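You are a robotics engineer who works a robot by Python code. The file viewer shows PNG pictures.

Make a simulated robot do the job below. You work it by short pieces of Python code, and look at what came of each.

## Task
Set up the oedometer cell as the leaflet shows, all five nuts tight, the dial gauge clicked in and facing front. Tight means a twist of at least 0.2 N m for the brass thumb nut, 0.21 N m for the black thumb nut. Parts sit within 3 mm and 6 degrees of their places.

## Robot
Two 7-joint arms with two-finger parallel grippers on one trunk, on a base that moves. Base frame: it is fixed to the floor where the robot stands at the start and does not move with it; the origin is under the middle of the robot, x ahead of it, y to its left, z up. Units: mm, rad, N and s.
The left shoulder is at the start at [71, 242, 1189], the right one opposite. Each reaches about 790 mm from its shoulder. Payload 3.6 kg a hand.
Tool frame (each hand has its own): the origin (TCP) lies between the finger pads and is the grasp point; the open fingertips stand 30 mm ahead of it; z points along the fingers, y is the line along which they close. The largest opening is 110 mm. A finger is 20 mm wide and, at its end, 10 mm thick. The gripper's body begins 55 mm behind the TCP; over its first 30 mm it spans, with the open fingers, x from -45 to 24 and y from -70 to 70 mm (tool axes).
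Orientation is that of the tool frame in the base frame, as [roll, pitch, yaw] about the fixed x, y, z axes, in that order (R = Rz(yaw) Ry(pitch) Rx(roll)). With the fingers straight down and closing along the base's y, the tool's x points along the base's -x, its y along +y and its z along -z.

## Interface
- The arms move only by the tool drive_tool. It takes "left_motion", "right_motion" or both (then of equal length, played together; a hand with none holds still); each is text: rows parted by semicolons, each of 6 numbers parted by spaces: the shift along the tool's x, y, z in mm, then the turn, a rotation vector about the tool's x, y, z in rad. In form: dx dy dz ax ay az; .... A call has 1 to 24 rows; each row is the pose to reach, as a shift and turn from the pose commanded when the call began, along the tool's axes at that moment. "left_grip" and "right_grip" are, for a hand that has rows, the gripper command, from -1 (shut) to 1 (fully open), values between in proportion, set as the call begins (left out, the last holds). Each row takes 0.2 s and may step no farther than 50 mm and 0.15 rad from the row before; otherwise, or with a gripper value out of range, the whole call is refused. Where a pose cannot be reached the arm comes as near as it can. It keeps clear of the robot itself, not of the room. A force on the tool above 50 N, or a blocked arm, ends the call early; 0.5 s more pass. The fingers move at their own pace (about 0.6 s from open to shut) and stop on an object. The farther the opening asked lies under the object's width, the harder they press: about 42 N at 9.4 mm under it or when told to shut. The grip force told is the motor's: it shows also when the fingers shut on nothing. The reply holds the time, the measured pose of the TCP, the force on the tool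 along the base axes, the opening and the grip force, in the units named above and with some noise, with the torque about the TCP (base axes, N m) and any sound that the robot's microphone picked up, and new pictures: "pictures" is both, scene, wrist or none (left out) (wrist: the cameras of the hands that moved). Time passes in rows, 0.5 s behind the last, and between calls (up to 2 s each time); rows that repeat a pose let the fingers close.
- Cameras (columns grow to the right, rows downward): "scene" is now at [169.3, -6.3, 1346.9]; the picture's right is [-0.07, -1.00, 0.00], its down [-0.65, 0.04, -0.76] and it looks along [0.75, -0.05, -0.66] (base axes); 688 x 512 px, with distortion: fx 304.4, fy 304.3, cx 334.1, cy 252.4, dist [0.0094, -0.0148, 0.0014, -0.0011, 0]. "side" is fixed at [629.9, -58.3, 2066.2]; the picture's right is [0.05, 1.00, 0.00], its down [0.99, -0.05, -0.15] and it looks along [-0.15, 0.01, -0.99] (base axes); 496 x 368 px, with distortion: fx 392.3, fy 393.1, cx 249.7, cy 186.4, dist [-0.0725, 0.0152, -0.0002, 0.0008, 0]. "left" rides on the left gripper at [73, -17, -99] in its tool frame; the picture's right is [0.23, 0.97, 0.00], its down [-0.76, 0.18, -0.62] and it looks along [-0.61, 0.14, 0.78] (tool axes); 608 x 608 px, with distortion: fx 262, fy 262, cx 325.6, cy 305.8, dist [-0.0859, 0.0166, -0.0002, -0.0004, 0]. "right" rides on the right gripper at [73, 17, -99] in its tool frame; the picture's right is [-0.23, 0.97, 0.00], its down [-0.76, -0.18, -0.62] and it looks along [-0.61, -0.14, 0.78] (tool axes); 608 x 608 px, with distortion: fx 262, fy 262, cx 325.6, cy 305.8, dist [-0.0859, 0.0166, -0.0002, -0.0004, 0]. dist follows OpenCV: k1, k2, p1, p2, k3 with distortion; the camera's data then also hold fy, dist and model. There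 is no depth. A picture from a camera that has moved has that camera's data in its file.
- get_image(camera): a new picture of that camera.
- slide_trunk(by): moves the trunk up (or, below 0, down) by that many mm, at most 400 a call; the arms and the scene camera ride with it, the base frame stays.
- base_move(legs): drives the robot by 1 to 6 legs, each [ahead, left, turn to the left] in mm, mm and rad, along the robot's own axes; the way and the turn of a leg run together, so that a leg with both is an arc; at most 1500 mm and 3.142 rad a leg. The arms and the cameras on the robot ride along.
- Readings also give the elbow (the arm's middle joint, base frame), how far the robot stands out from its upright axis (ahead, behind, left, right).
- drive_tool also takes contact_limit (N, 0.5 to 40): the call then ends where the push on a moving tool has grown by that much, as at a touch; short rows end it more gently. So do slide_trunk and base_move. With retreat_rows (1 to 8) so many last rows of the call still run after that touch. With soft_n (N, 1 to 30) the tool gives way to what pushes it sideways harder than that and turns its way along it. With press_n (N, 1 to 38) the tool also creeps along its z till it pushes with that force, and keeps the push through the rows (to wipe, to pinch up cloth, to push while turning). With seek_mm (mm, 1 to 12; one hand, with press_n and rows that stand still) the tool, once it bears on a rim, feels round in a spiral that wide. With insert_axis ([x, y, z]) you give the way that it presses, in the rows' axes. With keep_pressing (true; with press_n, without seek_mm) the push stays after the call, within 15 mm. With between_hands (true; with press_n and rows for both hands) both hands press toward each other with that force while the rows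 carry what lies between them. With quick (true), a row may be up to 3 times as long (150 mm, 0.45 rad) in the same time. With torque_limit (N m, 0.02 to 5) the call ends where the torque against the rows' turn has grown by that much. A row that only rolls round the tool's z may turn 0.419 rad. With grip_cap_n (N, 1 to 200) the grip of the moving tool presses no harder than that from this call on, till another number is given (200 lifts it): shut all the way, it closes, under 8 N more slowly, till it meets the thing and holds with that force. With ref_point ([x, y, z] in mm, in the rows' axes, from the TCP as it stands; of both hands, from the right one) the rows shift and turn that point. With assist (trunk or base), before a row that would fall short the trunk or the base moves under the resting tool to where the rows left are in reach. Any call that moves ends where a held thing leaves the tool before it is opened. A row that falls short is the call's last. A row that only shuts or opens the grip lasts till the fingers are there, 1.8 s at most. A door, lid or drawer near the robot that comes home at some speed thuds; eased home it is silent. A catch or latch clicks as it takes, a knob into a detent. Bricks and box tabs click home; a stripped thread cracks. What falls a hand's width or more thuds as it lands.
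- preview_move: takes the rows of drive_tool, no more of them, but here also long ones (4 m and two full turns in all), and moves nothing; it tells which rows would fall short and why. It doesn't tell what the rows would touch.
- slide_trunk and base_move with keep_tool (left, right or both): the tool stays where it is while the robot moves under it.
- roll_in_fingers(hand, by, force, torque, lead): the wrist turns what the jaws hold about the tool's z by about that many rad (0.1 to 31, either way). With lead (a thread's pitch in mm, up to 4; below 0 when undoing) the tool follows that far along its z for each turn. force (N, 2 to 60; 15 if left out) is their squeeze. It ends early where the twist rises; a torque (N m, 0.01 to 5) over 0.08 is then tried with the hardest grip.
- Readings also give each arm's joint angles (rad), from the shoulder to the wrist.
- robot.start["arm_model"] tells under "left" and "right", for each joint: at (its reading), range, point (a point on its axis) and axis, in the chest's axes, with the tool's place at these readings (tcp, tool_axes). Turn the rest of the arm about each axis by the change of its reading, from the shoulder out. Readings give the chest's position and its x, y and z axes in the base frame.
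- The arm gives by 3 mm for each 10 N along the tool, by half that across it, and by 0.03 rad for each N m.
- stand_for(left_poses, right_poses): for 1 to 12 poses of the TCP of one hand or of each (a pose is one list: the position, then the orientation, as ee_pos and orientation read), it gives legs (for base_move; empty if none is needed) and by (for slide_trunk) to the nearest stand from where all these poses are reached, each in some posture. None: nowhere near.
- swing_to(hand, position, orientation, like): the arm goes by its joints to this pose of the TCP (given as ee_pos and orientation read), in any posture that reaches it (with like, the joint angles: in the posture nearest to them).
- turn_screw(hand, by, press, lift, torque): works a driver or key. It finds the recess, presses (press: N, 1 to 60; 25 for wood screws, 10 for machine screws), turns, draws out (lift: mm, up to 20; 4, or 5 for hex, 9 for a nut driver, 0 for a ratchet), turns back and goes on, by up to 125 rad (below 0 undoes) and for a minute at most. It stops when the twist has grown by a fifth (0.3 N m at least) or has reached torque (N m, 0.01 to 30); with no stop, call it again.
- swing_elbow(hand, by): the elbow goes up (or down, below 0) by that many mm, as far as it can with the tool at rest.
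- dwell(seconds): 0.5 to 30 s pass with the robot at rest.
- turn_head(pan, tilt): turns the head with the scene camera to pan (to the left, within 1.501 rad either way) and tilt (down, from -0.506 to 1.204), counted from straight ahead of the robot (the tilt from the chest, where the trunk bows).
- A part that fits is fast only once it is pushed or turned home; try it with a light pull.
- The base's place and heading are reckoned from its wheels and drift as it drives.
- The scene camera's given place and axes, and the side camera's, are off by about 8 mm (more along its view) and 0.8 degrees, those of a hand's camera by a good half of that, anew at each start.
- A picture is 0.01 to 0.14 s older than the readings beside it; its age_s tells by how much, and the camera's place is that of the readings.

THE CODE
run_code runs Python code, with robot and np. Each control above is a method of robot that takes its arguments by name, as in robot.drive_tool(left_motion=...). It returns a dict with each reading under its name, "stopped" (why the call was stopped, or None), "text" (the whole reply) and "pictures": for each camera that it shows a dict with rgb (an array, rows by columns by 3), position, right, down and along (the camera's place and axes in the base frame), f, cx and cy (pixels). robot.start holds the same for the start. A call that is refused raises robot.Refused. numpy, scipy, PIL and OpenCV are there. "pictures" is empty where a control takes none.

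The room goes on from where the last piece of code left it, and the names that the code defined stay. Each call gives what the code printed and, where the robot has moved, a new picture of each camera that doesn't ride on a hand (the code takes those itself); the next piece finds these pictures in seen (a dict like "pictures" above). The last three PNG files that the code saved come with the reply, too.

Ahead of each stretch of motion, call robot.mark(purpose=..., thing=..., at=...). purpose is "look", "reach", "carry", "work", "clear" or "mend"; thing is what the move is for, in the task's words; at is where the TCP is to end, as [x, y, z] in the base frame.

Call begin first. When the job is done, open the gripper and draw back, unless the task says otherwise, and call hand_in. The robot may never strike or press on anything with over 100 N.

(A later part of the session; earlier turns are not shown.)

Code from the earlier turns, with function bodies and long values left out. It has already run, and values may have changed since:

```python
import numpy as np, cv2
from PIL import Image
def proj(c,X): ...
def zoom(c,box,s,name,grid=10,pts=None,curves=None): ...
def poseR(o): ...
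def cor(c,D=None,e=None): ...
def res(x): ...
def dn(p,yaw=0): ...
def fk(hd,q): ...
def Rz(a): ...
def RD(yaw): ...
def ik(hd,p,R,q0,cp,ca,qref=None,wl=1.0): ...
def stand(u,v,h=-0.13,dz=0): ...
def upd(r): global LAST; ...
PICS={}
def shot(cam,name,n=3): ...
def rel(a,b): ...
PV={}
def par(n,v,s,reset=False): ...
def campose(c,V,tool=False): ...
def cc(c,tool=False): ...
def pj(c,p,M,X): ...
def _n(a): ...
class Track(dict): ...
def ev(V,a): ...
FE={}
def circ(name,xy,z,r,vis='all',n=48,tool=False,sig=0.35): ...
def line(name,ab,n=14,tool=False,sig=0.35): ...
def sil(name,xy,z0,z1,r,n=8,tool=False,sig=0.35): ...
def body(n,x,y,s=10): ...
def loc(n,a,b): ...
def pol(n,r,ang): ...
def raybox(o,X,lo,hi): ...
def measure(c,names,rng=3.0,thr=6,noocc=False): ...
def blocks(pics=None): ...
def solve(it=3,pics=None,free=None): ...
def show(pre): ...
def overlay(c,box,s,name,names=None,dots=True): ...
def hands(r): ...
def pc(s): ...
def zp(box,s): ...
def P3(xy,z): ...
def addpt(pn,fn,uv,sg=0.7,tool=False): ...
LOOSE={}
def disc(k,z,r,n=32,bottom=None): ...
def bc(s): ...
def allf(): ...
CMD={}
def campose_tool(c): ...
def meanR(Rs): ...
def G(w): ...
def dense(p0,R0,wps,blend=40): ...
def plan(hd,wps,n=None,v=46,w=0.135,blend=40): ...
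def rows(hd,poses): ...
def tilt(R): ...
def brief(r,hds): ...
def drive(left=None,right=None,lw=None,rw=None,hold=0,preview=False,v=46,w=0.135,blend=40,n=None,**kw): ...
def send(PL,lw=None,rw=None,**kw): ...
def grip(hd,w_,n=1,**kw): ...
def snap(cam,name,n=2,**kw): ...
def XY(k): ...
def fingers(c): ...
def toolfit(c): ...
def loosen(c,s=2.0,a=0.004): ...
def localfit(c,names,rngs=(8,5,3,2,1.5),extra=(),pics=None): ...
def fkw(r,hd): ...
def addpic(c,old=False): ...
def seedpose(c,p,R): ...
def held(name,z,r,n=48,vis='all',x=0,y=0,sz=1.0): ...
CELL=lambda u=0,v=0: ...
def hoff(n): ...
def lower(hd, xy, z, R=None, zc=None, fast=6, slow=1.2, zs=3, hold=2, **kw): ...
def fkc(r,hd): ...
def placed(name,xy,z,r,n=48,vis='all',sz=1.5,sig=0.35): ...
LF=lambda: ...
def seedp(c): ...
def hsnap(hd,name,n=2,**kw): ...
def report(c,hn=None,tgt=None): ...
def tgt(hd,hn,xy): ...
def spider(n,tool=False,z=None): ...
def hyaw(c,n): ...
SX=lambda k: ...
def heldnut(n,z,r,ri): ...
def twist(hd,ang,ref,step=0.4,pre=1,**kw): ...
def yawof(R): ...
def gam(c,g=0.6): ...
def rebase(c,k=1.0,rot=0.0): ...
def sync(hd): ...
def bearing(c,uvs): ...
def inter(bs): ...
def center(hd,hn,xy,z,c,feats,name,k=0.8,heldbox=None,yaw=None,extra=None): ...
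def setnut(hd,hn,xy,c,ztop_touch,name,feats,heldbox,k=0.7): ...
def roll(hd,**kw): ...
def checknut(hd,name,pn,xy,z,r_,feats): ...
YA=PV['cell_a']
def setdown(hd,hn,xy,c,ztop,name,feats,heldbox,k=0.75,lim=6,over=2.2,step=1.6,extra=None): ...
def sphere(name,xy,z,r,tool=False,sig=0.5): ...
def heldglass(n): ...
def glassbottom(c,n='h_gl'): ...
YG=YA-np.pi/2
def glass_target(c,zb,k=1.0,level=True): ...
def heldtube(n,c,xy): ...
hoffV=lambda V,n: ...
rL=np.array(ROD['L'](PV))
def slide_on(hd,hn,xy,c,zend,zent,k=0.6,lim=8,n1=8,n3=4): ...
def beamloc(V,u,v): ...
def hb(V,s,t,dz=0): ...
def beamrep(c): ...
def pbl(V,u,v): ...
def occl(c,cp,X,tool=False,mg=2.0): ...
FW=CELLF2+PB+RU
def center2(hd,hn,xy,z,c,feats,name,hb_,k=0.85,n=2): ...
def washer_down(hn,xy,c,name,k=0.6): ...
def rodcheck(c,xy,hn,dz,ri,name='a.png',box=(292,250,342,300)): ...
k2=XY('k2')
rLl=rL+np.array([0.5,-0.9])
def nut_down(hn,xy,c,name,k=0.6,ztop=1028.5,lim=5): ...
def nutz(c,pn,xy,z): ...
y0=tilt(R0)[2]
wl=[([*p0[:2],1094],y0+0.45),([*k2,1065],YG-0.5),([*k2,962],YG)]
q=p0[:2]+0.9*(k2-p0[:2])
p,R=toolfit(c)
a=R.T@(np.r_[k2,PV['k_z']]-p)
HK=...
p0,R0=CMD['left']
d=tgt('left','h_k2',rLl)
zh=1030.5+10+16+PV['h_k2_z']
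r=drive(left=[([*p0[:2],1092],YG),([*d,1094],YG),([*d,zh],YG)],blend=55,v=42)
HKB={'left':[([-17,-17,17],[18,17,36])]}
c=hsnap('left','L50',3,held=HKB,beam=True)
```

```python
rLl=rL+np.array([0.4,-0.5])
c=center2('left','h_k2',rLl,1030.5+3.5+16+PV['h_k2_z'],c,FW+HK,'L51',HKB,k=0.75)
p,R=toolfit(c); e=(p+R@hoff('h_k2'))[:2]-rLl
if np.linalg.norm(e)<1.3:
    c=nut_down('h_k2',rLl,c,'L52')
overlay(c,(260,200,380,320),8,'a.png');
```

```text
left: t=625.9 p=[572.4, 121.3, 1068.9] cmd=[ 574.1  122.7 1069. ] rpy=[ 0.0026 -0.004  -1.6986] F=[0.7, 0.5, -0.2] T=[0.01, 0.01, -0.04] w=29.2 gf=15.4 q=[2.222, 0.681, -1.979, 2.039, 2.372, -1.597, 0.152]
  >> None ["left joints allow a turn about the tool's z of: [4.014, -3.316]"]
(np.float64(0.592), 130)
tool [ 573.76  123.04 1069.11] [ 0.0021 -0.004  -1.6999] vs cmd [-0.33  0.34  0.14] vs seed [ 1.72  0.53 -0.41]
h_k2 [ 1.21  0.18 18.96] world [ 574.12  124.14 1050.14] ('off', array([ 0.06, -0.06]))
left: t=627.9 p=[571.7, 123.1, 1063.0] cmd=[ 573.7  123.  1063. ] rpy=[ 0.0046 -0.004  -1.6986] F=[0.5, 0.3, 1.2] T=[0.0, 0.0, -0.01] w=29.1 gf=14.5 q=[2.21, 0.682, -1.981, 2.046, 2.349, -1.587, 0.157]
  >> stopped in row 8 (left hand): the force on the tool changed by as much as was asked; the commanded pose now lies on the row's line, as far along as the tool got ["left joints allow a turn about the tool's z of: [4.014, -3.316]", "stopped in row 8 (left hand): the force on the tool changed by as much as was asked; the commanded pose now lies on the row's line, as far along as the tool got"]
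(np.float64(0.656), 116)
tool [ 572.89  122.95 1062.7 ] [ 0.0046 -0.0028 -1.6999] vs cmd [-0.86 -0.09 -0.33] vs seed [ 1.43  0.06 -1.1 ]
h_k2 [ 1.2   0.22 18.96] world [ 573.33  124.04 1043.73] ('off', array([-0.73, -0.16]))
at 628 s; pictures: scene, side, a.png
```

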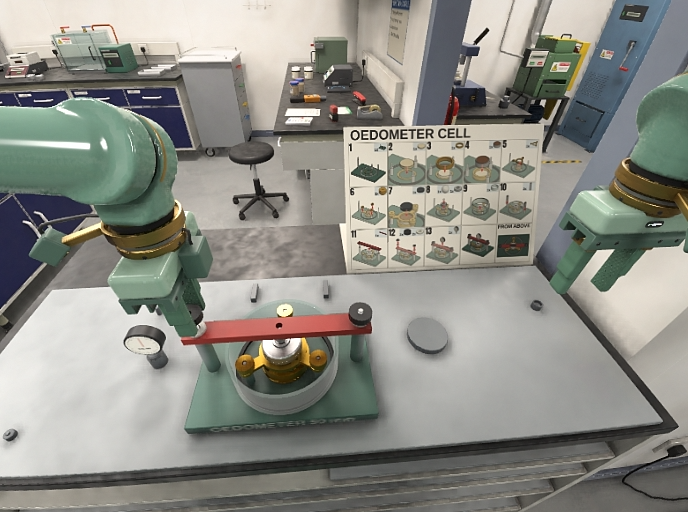

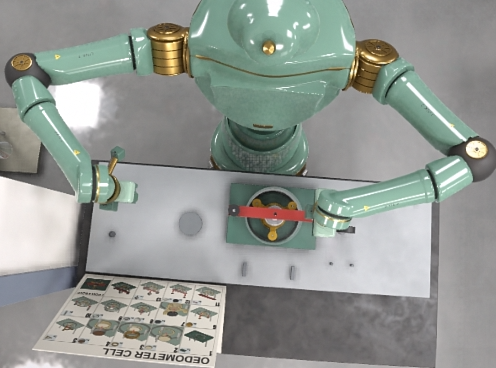

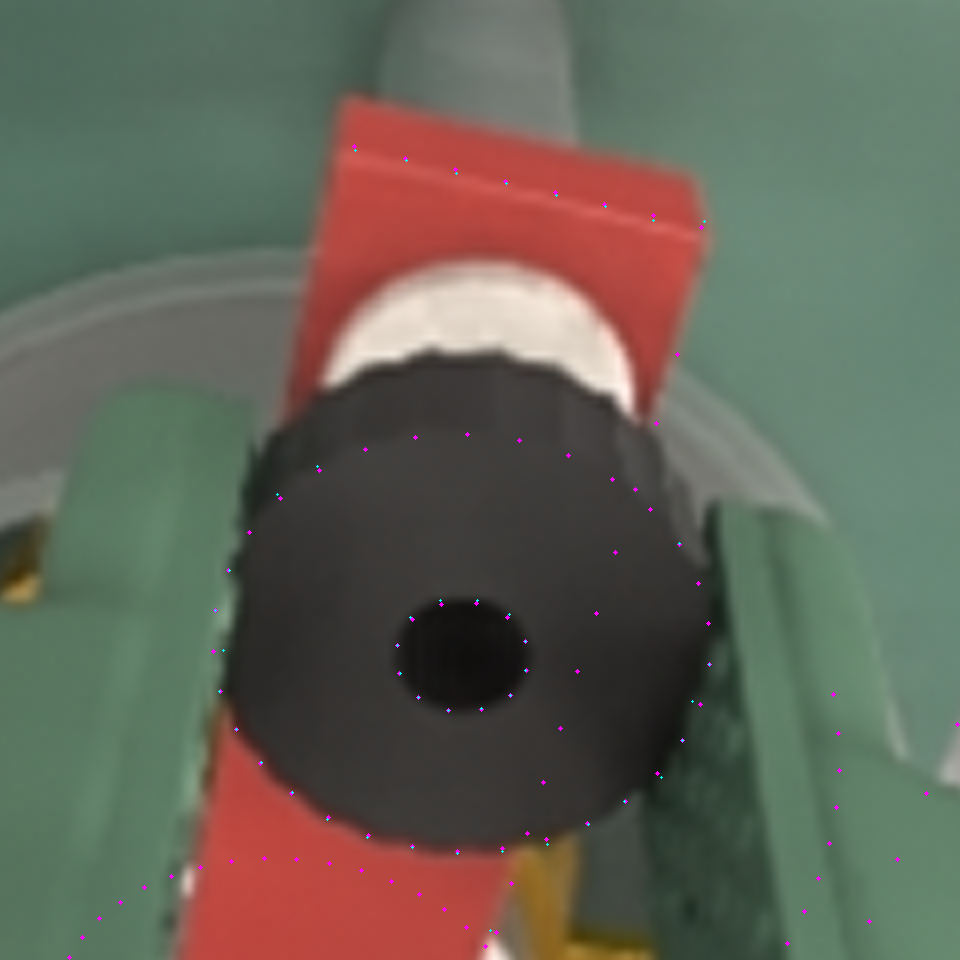

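```python
c=nut_down('h_k2',rLl+np.array([0.2,0.2]),c,'L53',k=1.0,lim=6)
overlay(c,(260,200,380,320),8,'a.png');
```

```text
left: t=630.8 p=[573.0, 122.4, 1052.2] cmd=[ 573.9  123.2 1052.2] rpy=[ 0.0066 -0.006  -1.7006] F=[2.6, -2.4, 0.5] T=[-0.04, -0.09, -0.03] w=29.1 gf=14.9 q=[2.18, 0.684, -1.986, 2.051, 2.311, -1.566, 0.157]
  >> stopped in row 11 (left hand): the force on the tool changed by as much as was asked; the commanded pose now lies on the row's line, as far along as the tool got ["left joints allow a turn about the tool's z of: [4.014, -3.316]", "stopped in row 11 (left hand): the force on the tool changed by as much as was asked; the commanded pose now lies on the row's line, as far along as the tool got"]
(np.float64(0.671), 103)
tool [ 574.07  122.93 1051.03] [ 0.0034 -0.0067 -1.7002] vs cmd [ 0.17 -0.31 -1.18] vs seed [ 1.28  0.32 -0.97]
h_k2 [ 0.92  0.2  18.96] world [ 574.43  123.68 1032.06] ('off', array([ 0.17, -0.72]))
at 631 s; pictures: scene, side, a.png
```

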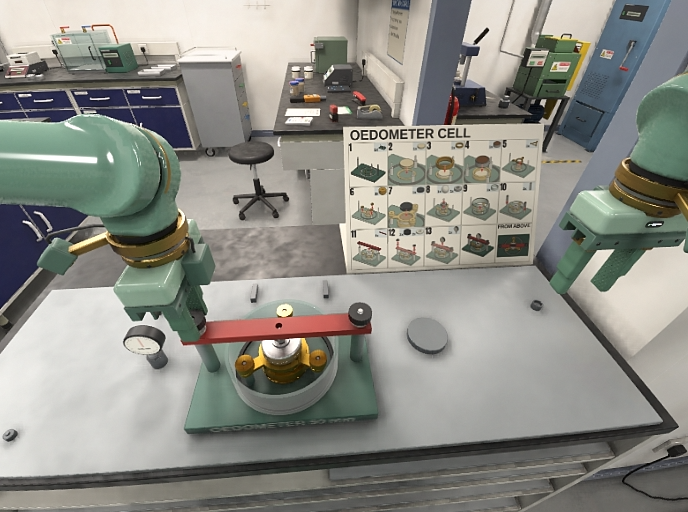

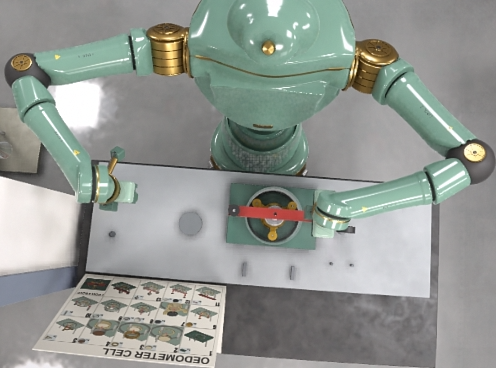

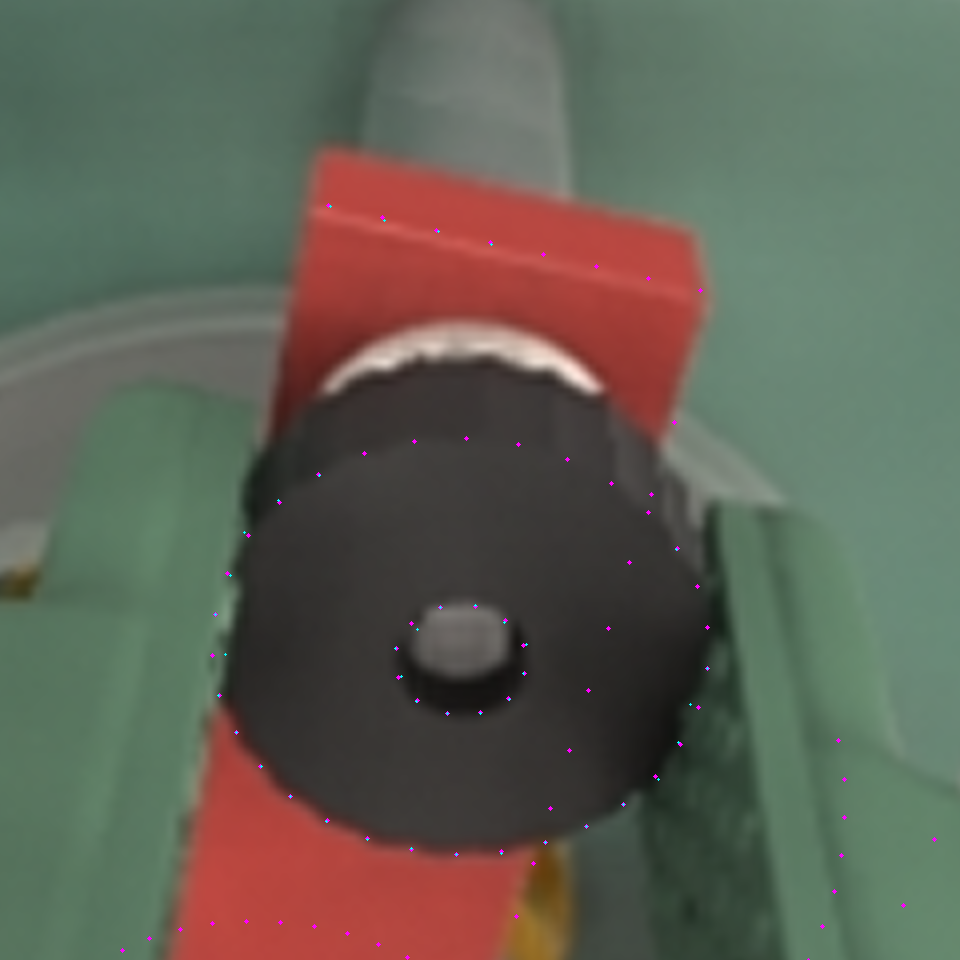

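```python
robot.mark(purpose='work',thing='second black thumb nut',at=[float(rL[0]),float(rL[1]),1047.5])
r=twist('left',3.2,[PV['h_k2_x'],0.0,0],pre=1,press_n=4); print(r['left_elbow'])
c=hsnap('left','L54',3,held=HKB,beam=True); print(localfit(c,FW+HK,rngs=(8,5,3,2,1.5),extra=['h_k2_x','h_k2_y'])); report(c,'h_k2',rL)
r=roll('left',by=31,force=15,lead=1.25,torque=0.3)
c=hsnap('left','L55',3,beam=True); print(localfit(c,FW,rngs=(8,5,3,2,1.5))); report(c)
nutz(c,'p_k2',rL,1029)
overlay(c,(230,180,410,340),6,'a.png');
```

```text
left: t=633.1 p=[573.5, 126.5, 1051.7] cmd=[ 573.6  126.2 1052.1] rpy=[-0.0016 -0.001   1.3846] F=[2.7, 1.7, 1.0] T=[0.0, 0.0, 0.08] w=29.1 gf=14.9 q=[1.646, 0.731, -1.351, 2.049, 2.375, -2.18, -2.681]
  >> None ["left joints allow a turn about the tool's z of: [0.698, -6.283]"]
[509.8, 403.1, 1184.9]
(np.float64(0.695), 210)
tool [ 575.01  125.82 1051.48] [0.0049 0.0021 1.3806] vs cmd [ 1.39 -0.39 -0.62] vs seed [ 1.35 -0.26 -0.59]
h_k2 [ 0.86  0.13 18.96] world [ 574.62  124.97 1032.52] ('off', array([0.96, 0.27]))
left: t=691.8 p=[574.0, 122.7, 1049.4] cmd=[ 573.7  123.1 1049.6] rpy=[-0.0036 -0.009   1.0186] F=[-0.3, 0.2, -0.3] T=[0.0, -0.03, -0.02] w=45.3 gf=0.0 q=[1.531, 0.698, -1.223, 2.049, 2.417, -2.339, -2.936]
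  >> None ['left_mean force: [0.29, -0.03, -0.22]', 'right_mean force: [-0.07, -0.14, 0.0]', 'fingers rolled: 16.057', 'strokes: 6']
[514.0, 395.8, 1160.6]
(np.float64(0.693), 225)
tool [ 574.23  123.36 1049.21] [ 0.0043 -0.0059  1.0147] vs cmd [ 0.54  0.25 -0.42] vs seed [1.06 0.02 0.23]
p_k2_x=574.3562(0.071)  p_k2_y=124.3554(0.14)  p_k2_z=1030.49(0.21)
at 692 s; pictures: scene, side, a.png
```

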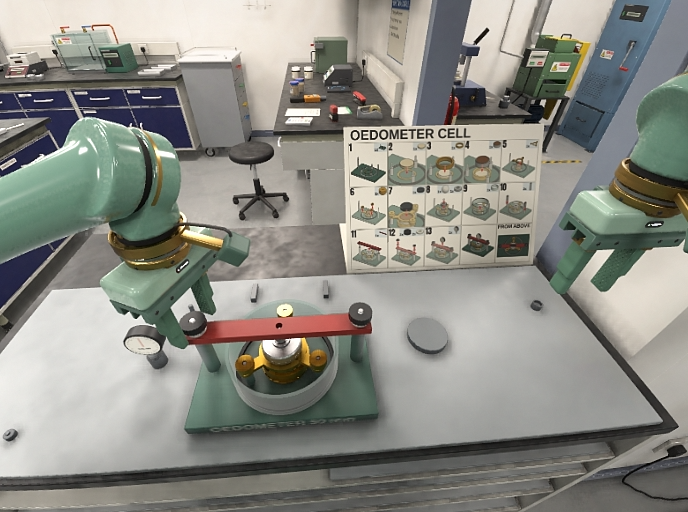

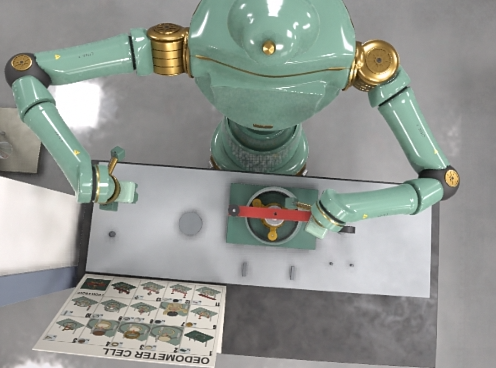

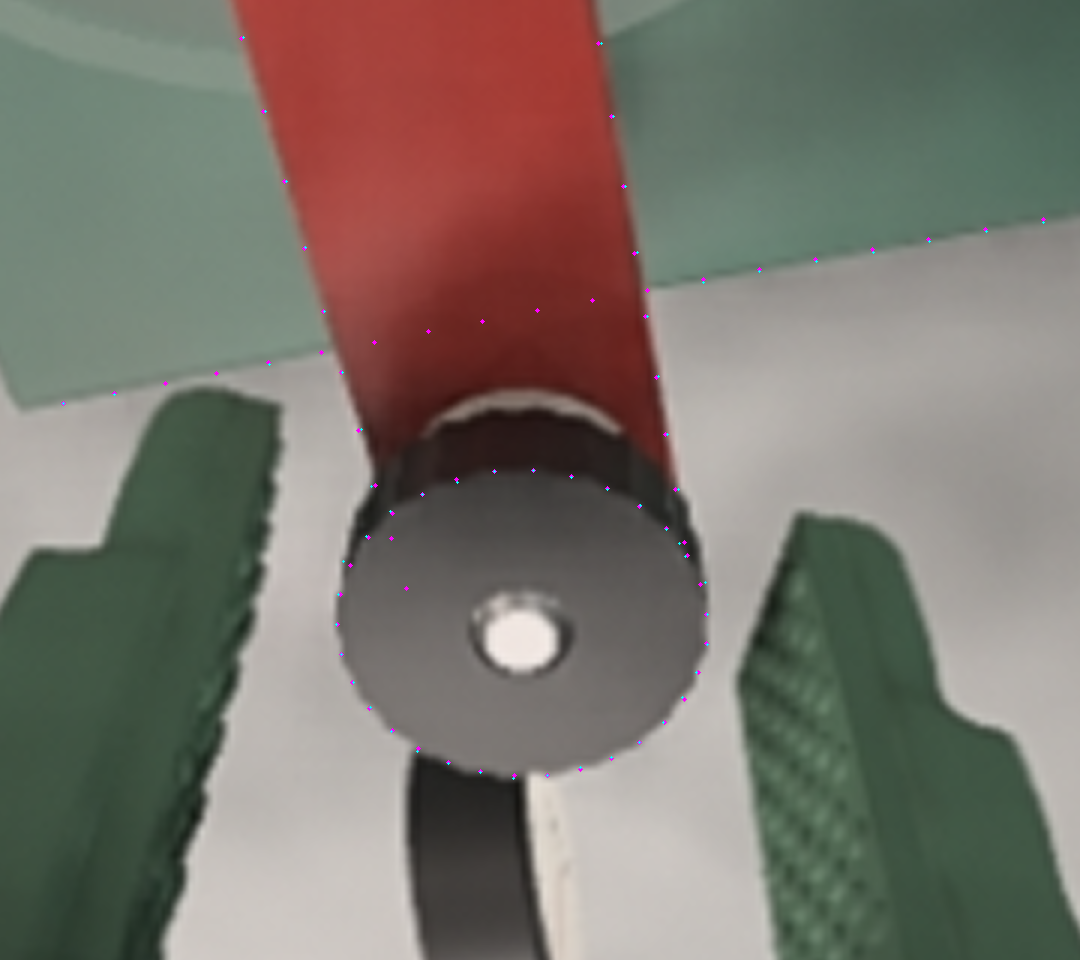

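```python
r=roll('left',by=20,force=15,lead=1.25,torque=0.3)
c=hsnap('left','L56',3,beam=True); print(localfit(c,FW,rngs=(8,5,3,2,1.5))); report(c)
nutz(c,'p_k2',rL,1028.5)
overlay(c,(230,180,410,340),6,'a.png'); Image.fromarray(c['rgb']).resize((1216,1216),Image.BICUBIC).save('b.png')
```

```text
left: t=726.6 p=[573.7, 122.8, 1049.8] cmd=[ 573.3  123.5 1049.9] rpy=[-0.0056 -0.006   2.0476] F=[-0.1, -0.2, -1.2] T=[-0.01, 0.0, 0.0] w=45.8 gf=0.1 q=[1.719, 0.731, -1.447, 2.047, 2.349, -2.091, -2.066]
  >> the twist at the wrist rose to the torque asked for ['left_mean force: [0.22, -0.1, -0.11]', 'right_mean force: [-0.06, 0.02, 0.17]', 'fingers rolled: 5.655', 'strokes: 4', 'stopped: the twist at the wrist rose to the torque asked for']
[511.8, 402.2, 1202.9]
(np.float64(0.804), 193)
tool [ 574.6   123.59 1048.58] [-0.0013 -0.0095  2.043 ] vs cmd [ 1.34  0.12 -1.27] vs seed [ 1.85 -0.37 -0.93]
p_k2_x=574.0082(0.12)  p_k2_y=124.7386(0.14)  p_k2_z=1027.54(0.22)
at 727 s; pictures: scene, side, a.png, b.png
```

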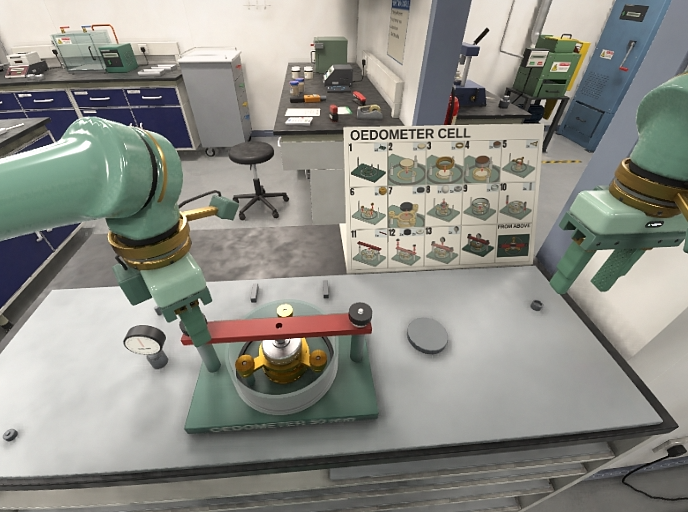

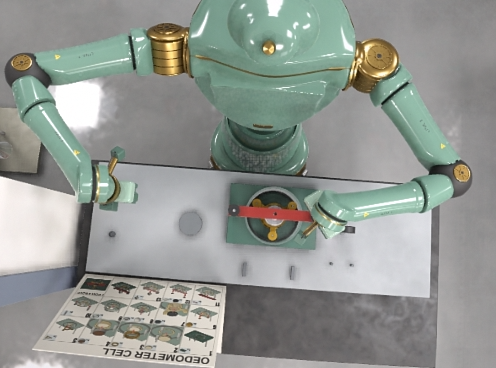

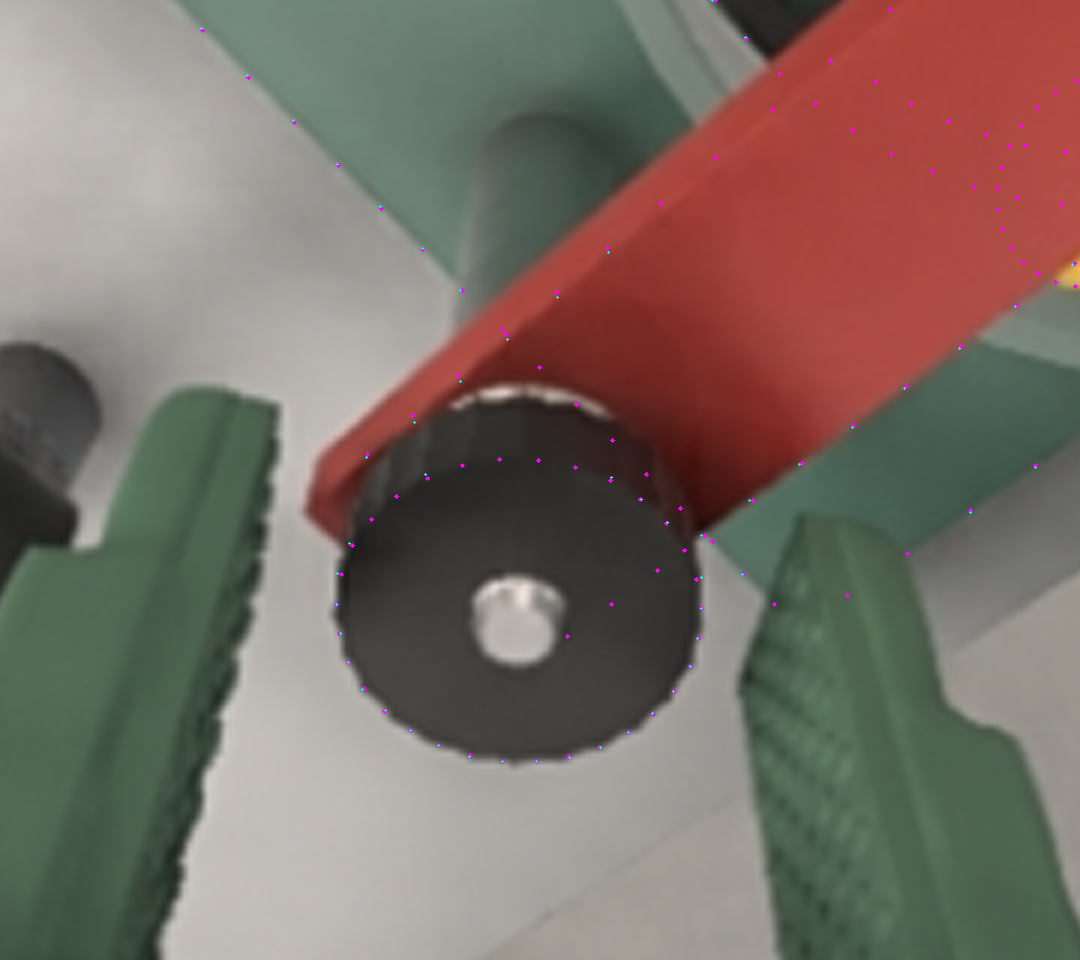

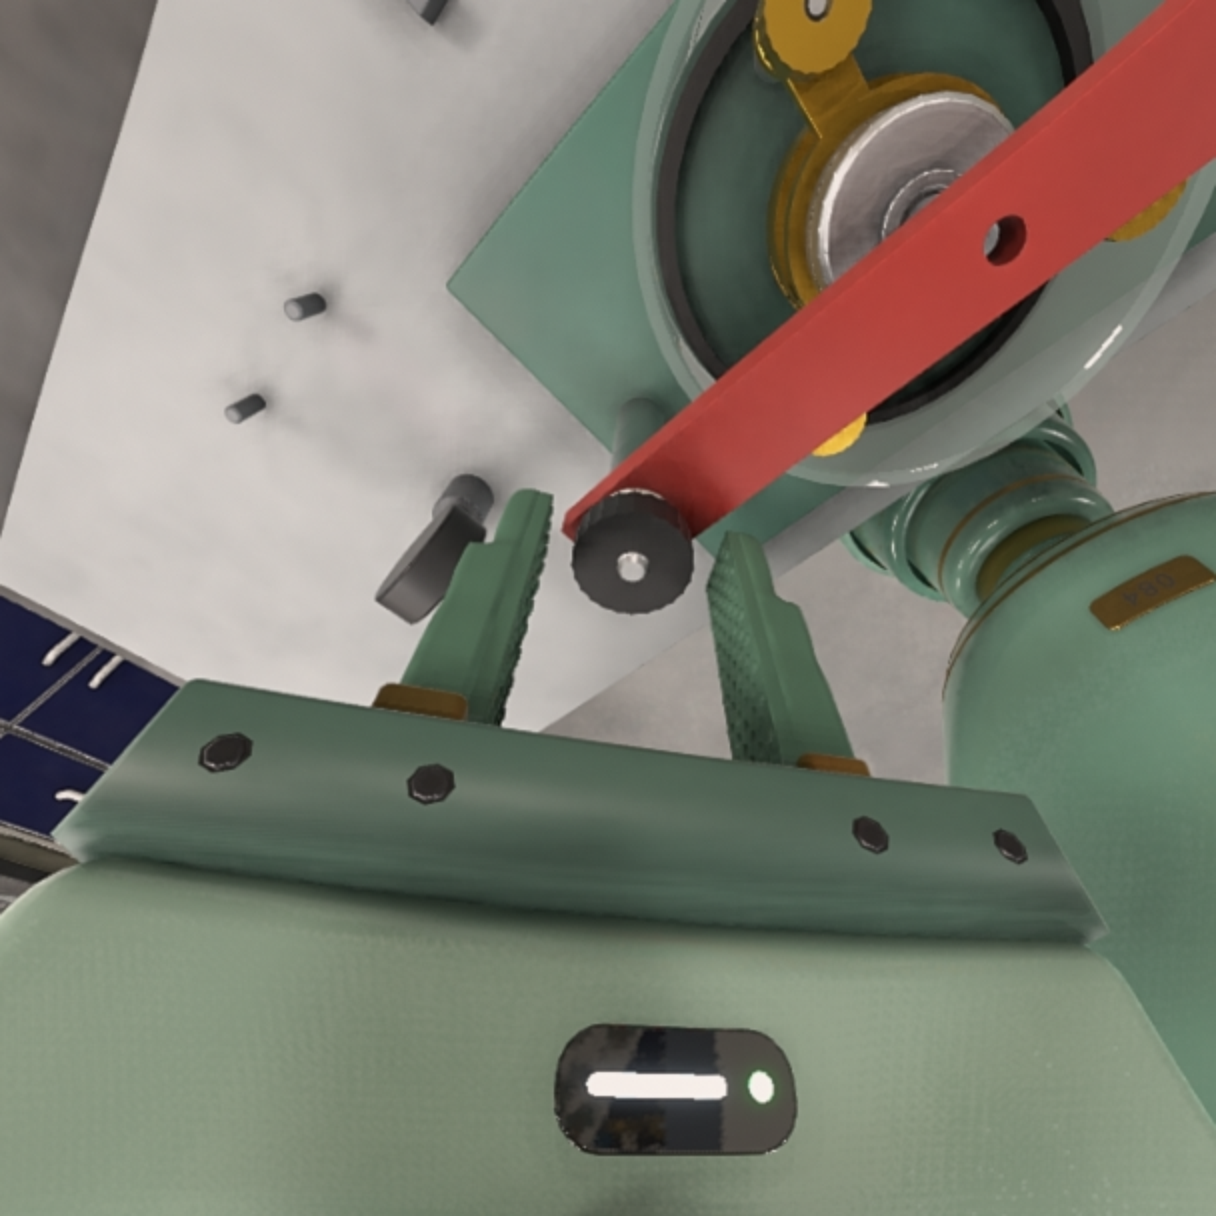

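```python
L56=c
PD={p['name']:p for p in PICS} if isinstance(PICS,list) else PICS
Gc=np.array([603,212,950.])
tiles=[]
for n_ in ['S1','Sa','L1','L2','L3','L7','L8','L10','L13','L14','L18','L19','L22','L39','L56','R32','R39','R60']:
    if n_ not in PD: continue
    c_=PD[n_]; C_=cc(c_); q=(Gc-C_['position'])@C_['along']
    if q<20: continue
    u=proj(C_,Gc)[0]; H,W=c_['rgb'].shape[:2]
    if not(0<u[0]<W and 0<u[1]<H): continue
    h=int(c_['f']*70/q); x0,y0=int(u[0]-h),int(u[1]-h)
    I=zoom(c_,(x0,y0,x0+2*h,y0+2*h),400/(2*h),None,grid=0); I=cv2.resize(I,(400,400)); cv2.putText(I,n_,(5,20),0,0.7,(255,0,0),2); tiles.append(I)
print(len(tiles))
while len(tiles)%4: tiles.append(np.zeros((400,400,3),np.uint8))
Image.fromarray(np.vstack([np.hstack(tiles[i:i+4]) for i in range(0,len(tiles),4)])).save('a.png')
cS=snap('scene','Sg',4); zoom(cS,(410,215,545,268),10,'b.png',grid=0); zoom(cS,(110,315,180,380),14,'c.png',grid=0);
```

```text
15
at 727 s; pictures: a.png, b.png, c.png
```

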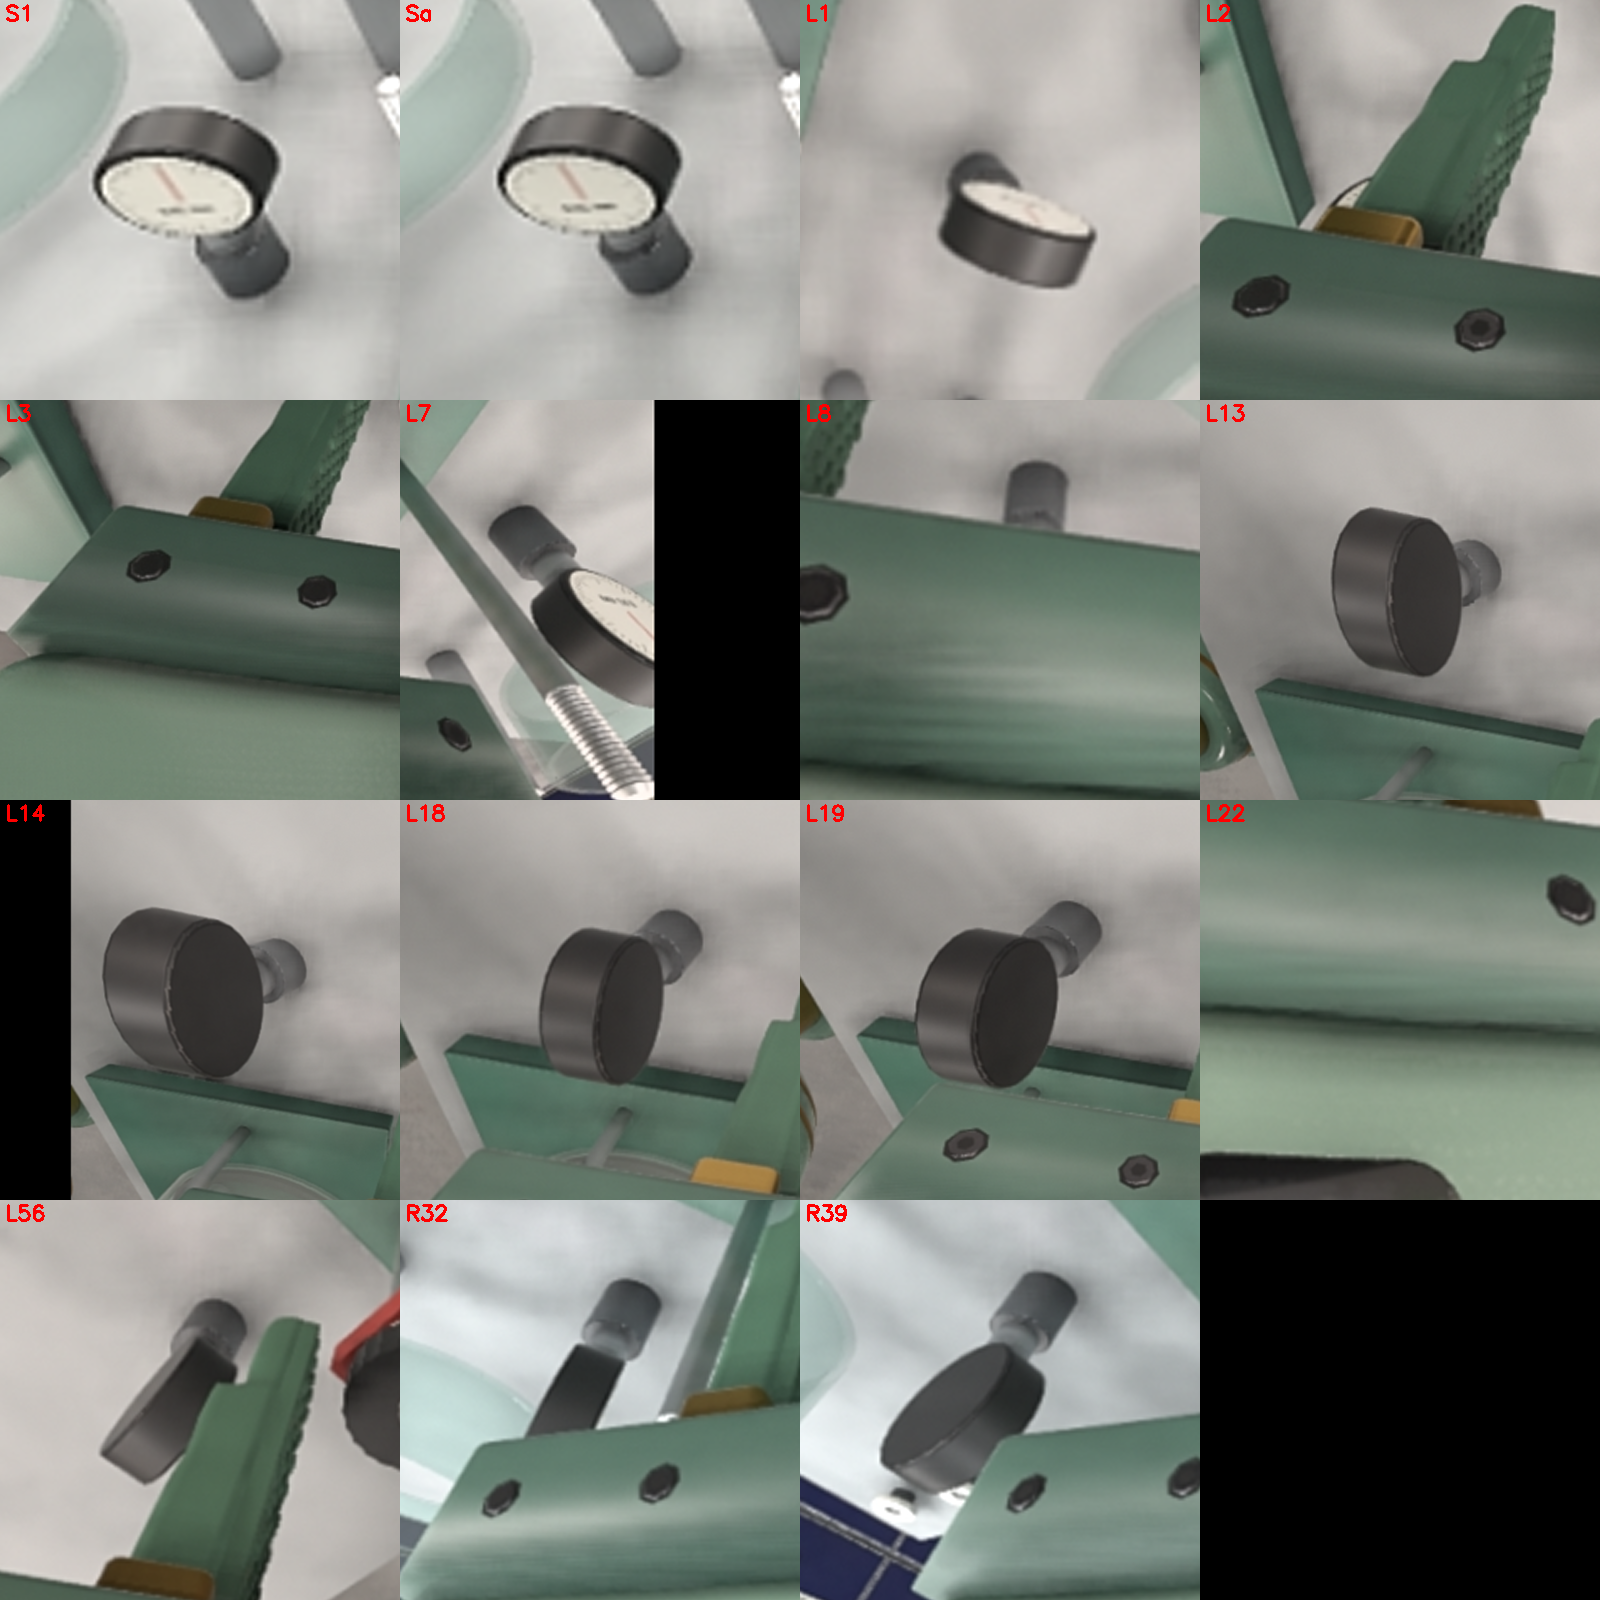

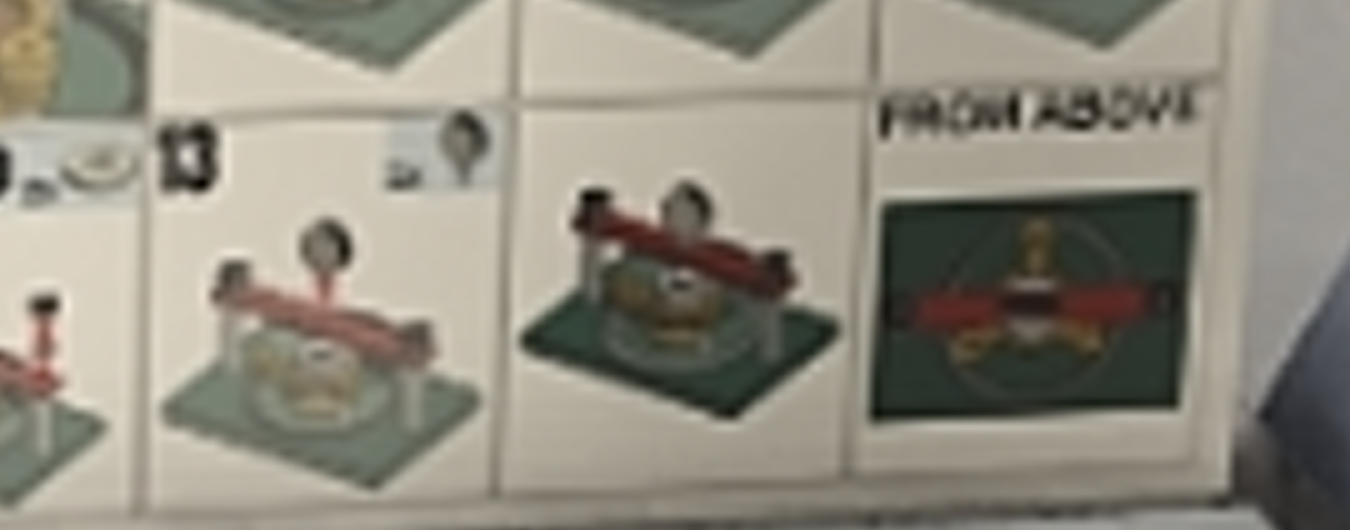

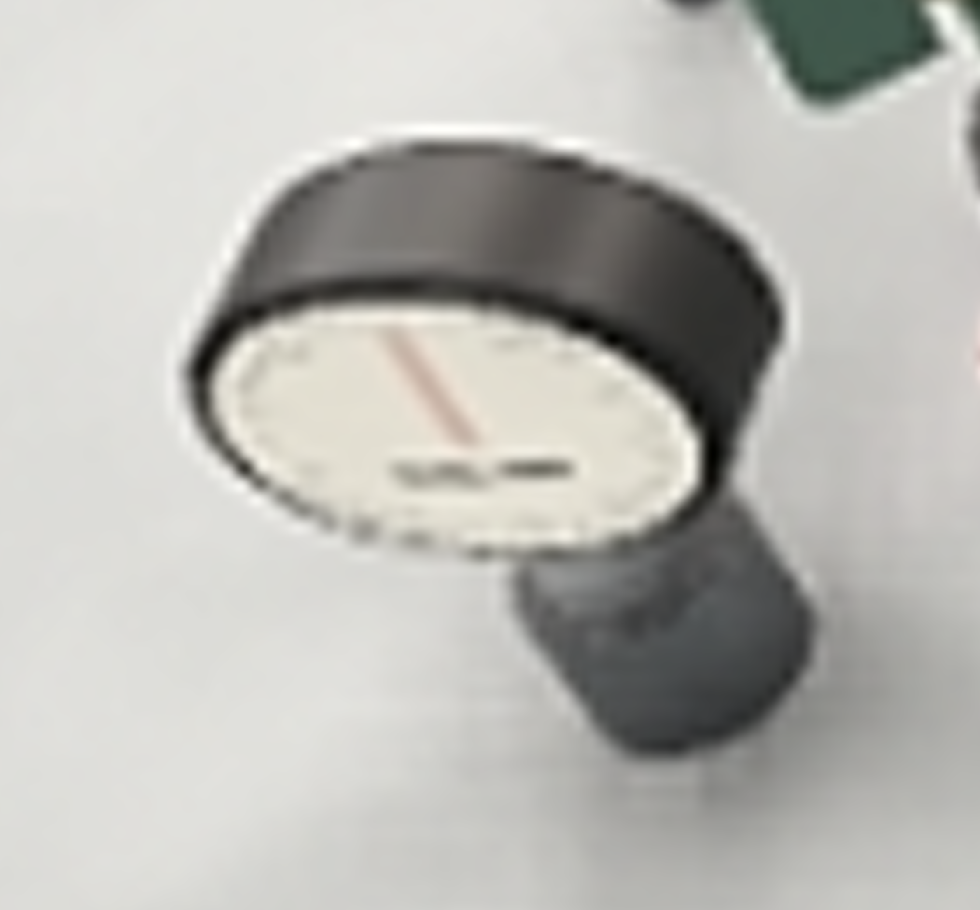

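```python
par('g_x',603,5,True);par('g_y',212,5,True);par('g_z',962,8,True);par('g_a',YA,0.1,True);par('g_r',26,3,True);par('g_t',18,4,True);par('g_d',24,3,True)
def gframe(V):
    a=V['g_a']; return np.array([V['g_x'],V['g_y'],V['g_z']]),np.array([np.cos(a),np.sin(a),0]),np.array([-np.sin(a),np.cos(a),0]),np.array([0,0,1.])
def gaugefeat(pre,frame,tool):
    def rim(name,sg,rk,faceonly):
        def f(V,t,cp=None):
            o,e,f_,g=frame(V); return o+sg*V['g_t']/2*e+V[rk]*(np.outer(np.cos(t),f_)+np.outer(np.sin(t),g))
        def ts(V,cp):
            t=np.arange(56)*2*np.pi/56; o,e,f_,g=frame(V); X=f(V,t); d=cp-X; d/=np.linalg.norm(d,axis=1)[:,None]
            fa=(d@e)*sg; cy=(d@f_)*np.cos(t)+(d@g)*np.sin(t)
            if faceonly: return t[(fa>0.1)]
            return t[((fa>0.08)&(cy<-0.1))|((fa<-0.0)&(cy>0.1))]
        FE[name]=dict(f=f,ts=ts,tool=tool,sig=0.4)
    rim(pre+'f',-1,'g_r',False); rim(pre+'b',1,'g_r',False); rim(pre+'d',-1,'g_d',True)
    for s in (1,-1):
        def ab(V,cp,s=s):
            o,e,f_,g=frame(V); d=cp-o; y,z=d@f_,d@g; an=np.arctan2(z,y)+s*np.arccos(V['g_r']/np.hypot(y,z)); q=o+V['g_r']*(np.cos(an)*f_+np.sin(an)*g)
            return q-0.4*V['g_t']*e,q+0.4*V['g_t']*e
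        line(pre+'s'+str(s),ab,7,tool,0.4)
    return [pre+k for k in ('f','b','d','s1','s-1')]
GF=gaugefeat('ga',gframe,False)
gp=['L13','L14','L18','L19','L20','L21','L33','L34','L50','L51','L1','R39','S1']
def gtiles(names,feats,fn):
    tiles=[]
    for n_ in names:
        c_=PD[n_]; C_=cc(c_); Gc=np.array([PV['g_x'],PV['g_y'],PV['g_z']-15]); q=(Gc-C_['position'])@C_['along']; u=proj(C_,Gc)[0]
        h=int(c_['f']*62/q); x0,y0=int(u[0]-h),int(u[1]-h)
        I=overlay(c_,(x0,y0,x0+2*h,y0+2*h),400/(2*h),None,names=feats); I=cv2.resize(I,(400,400)); cv2.putText(I,n_,(5,20),0,0.7,(255,0,0),2); tiles.append(I)
    while len(tiles)%4: tiles.append(np.zeros((400,400,3),np.uint8))
    Image.fromarray(np.vstack([np.hstack(tiles[i:i+4]) for i in range(0,len(tiles),4)])).save(fn)
for rng in (12,8,5,3,2,1.5):
    for n_ in gp: measure(PD[n_],GF,rng)
    q=solve(2,pics=gp,free=lambda k:k.startswith('g_'))
print(q); show('g_'); gtiles(gp[:12],GF,'a.png')
```

```text
(np.float64(0.893), 579)
g_x=608.02(0.022)  g_y=214.30(0.042)  g_z=959.10(0.048)  g_a=-0.1771(0.0018)  g_r=24.21(0.045)  g_t=23.42(0.051)  g_d=21.06(0.17)
at 727 s; pictures: a.png
```

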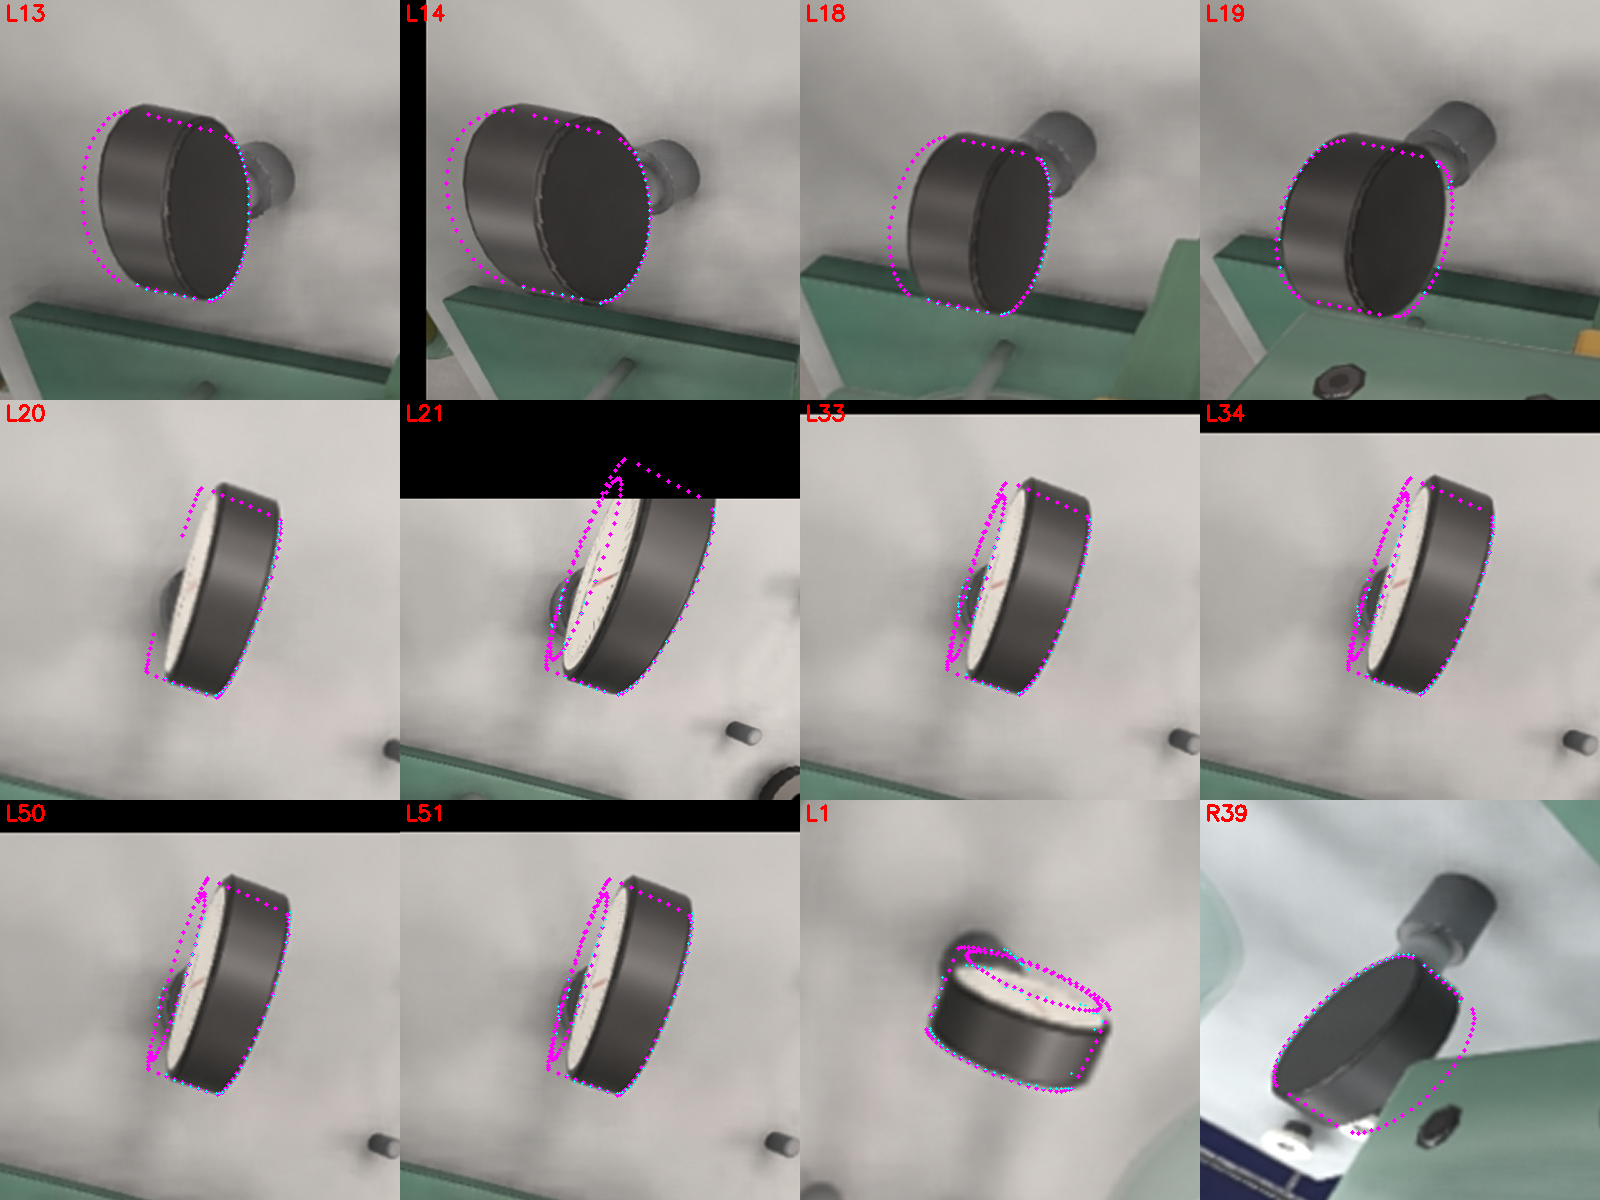

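```python
par('g_x',610.5,3,True);par('g_y',215.5,3,True);par('g_z',959,4,True);par('g_a',YA,0.1,True);par('g_r',26,2,True);par('g_t',18,2,True);par('g_d',24,2,True)
gp=['L13','L14','L18','L20','L21','L33','L34','L50','L51','L1','R39','L7','S1']
for rng in (6,4,3,2,1.5):
    for n_ in gp: measure(PD[n_],GF,rng)
    q=solve(2,pics=gp,free=lambda k:k.startswith('g_'))
print(q); show('g_'); gtiles(gp[:12],GF,'a.png')
```

```text
(np.float64(0.798), 1212)
g_x=610.58(0.013)  g_y=215.30(0.016)  g_z=958.91(0.028)  g_a=-0.1358(0.00079)  g_r=25.62(0.018)  g_t=17.20(0.028)  g_d=22.86(0.034)
at 727 s; pictures: a.png
```

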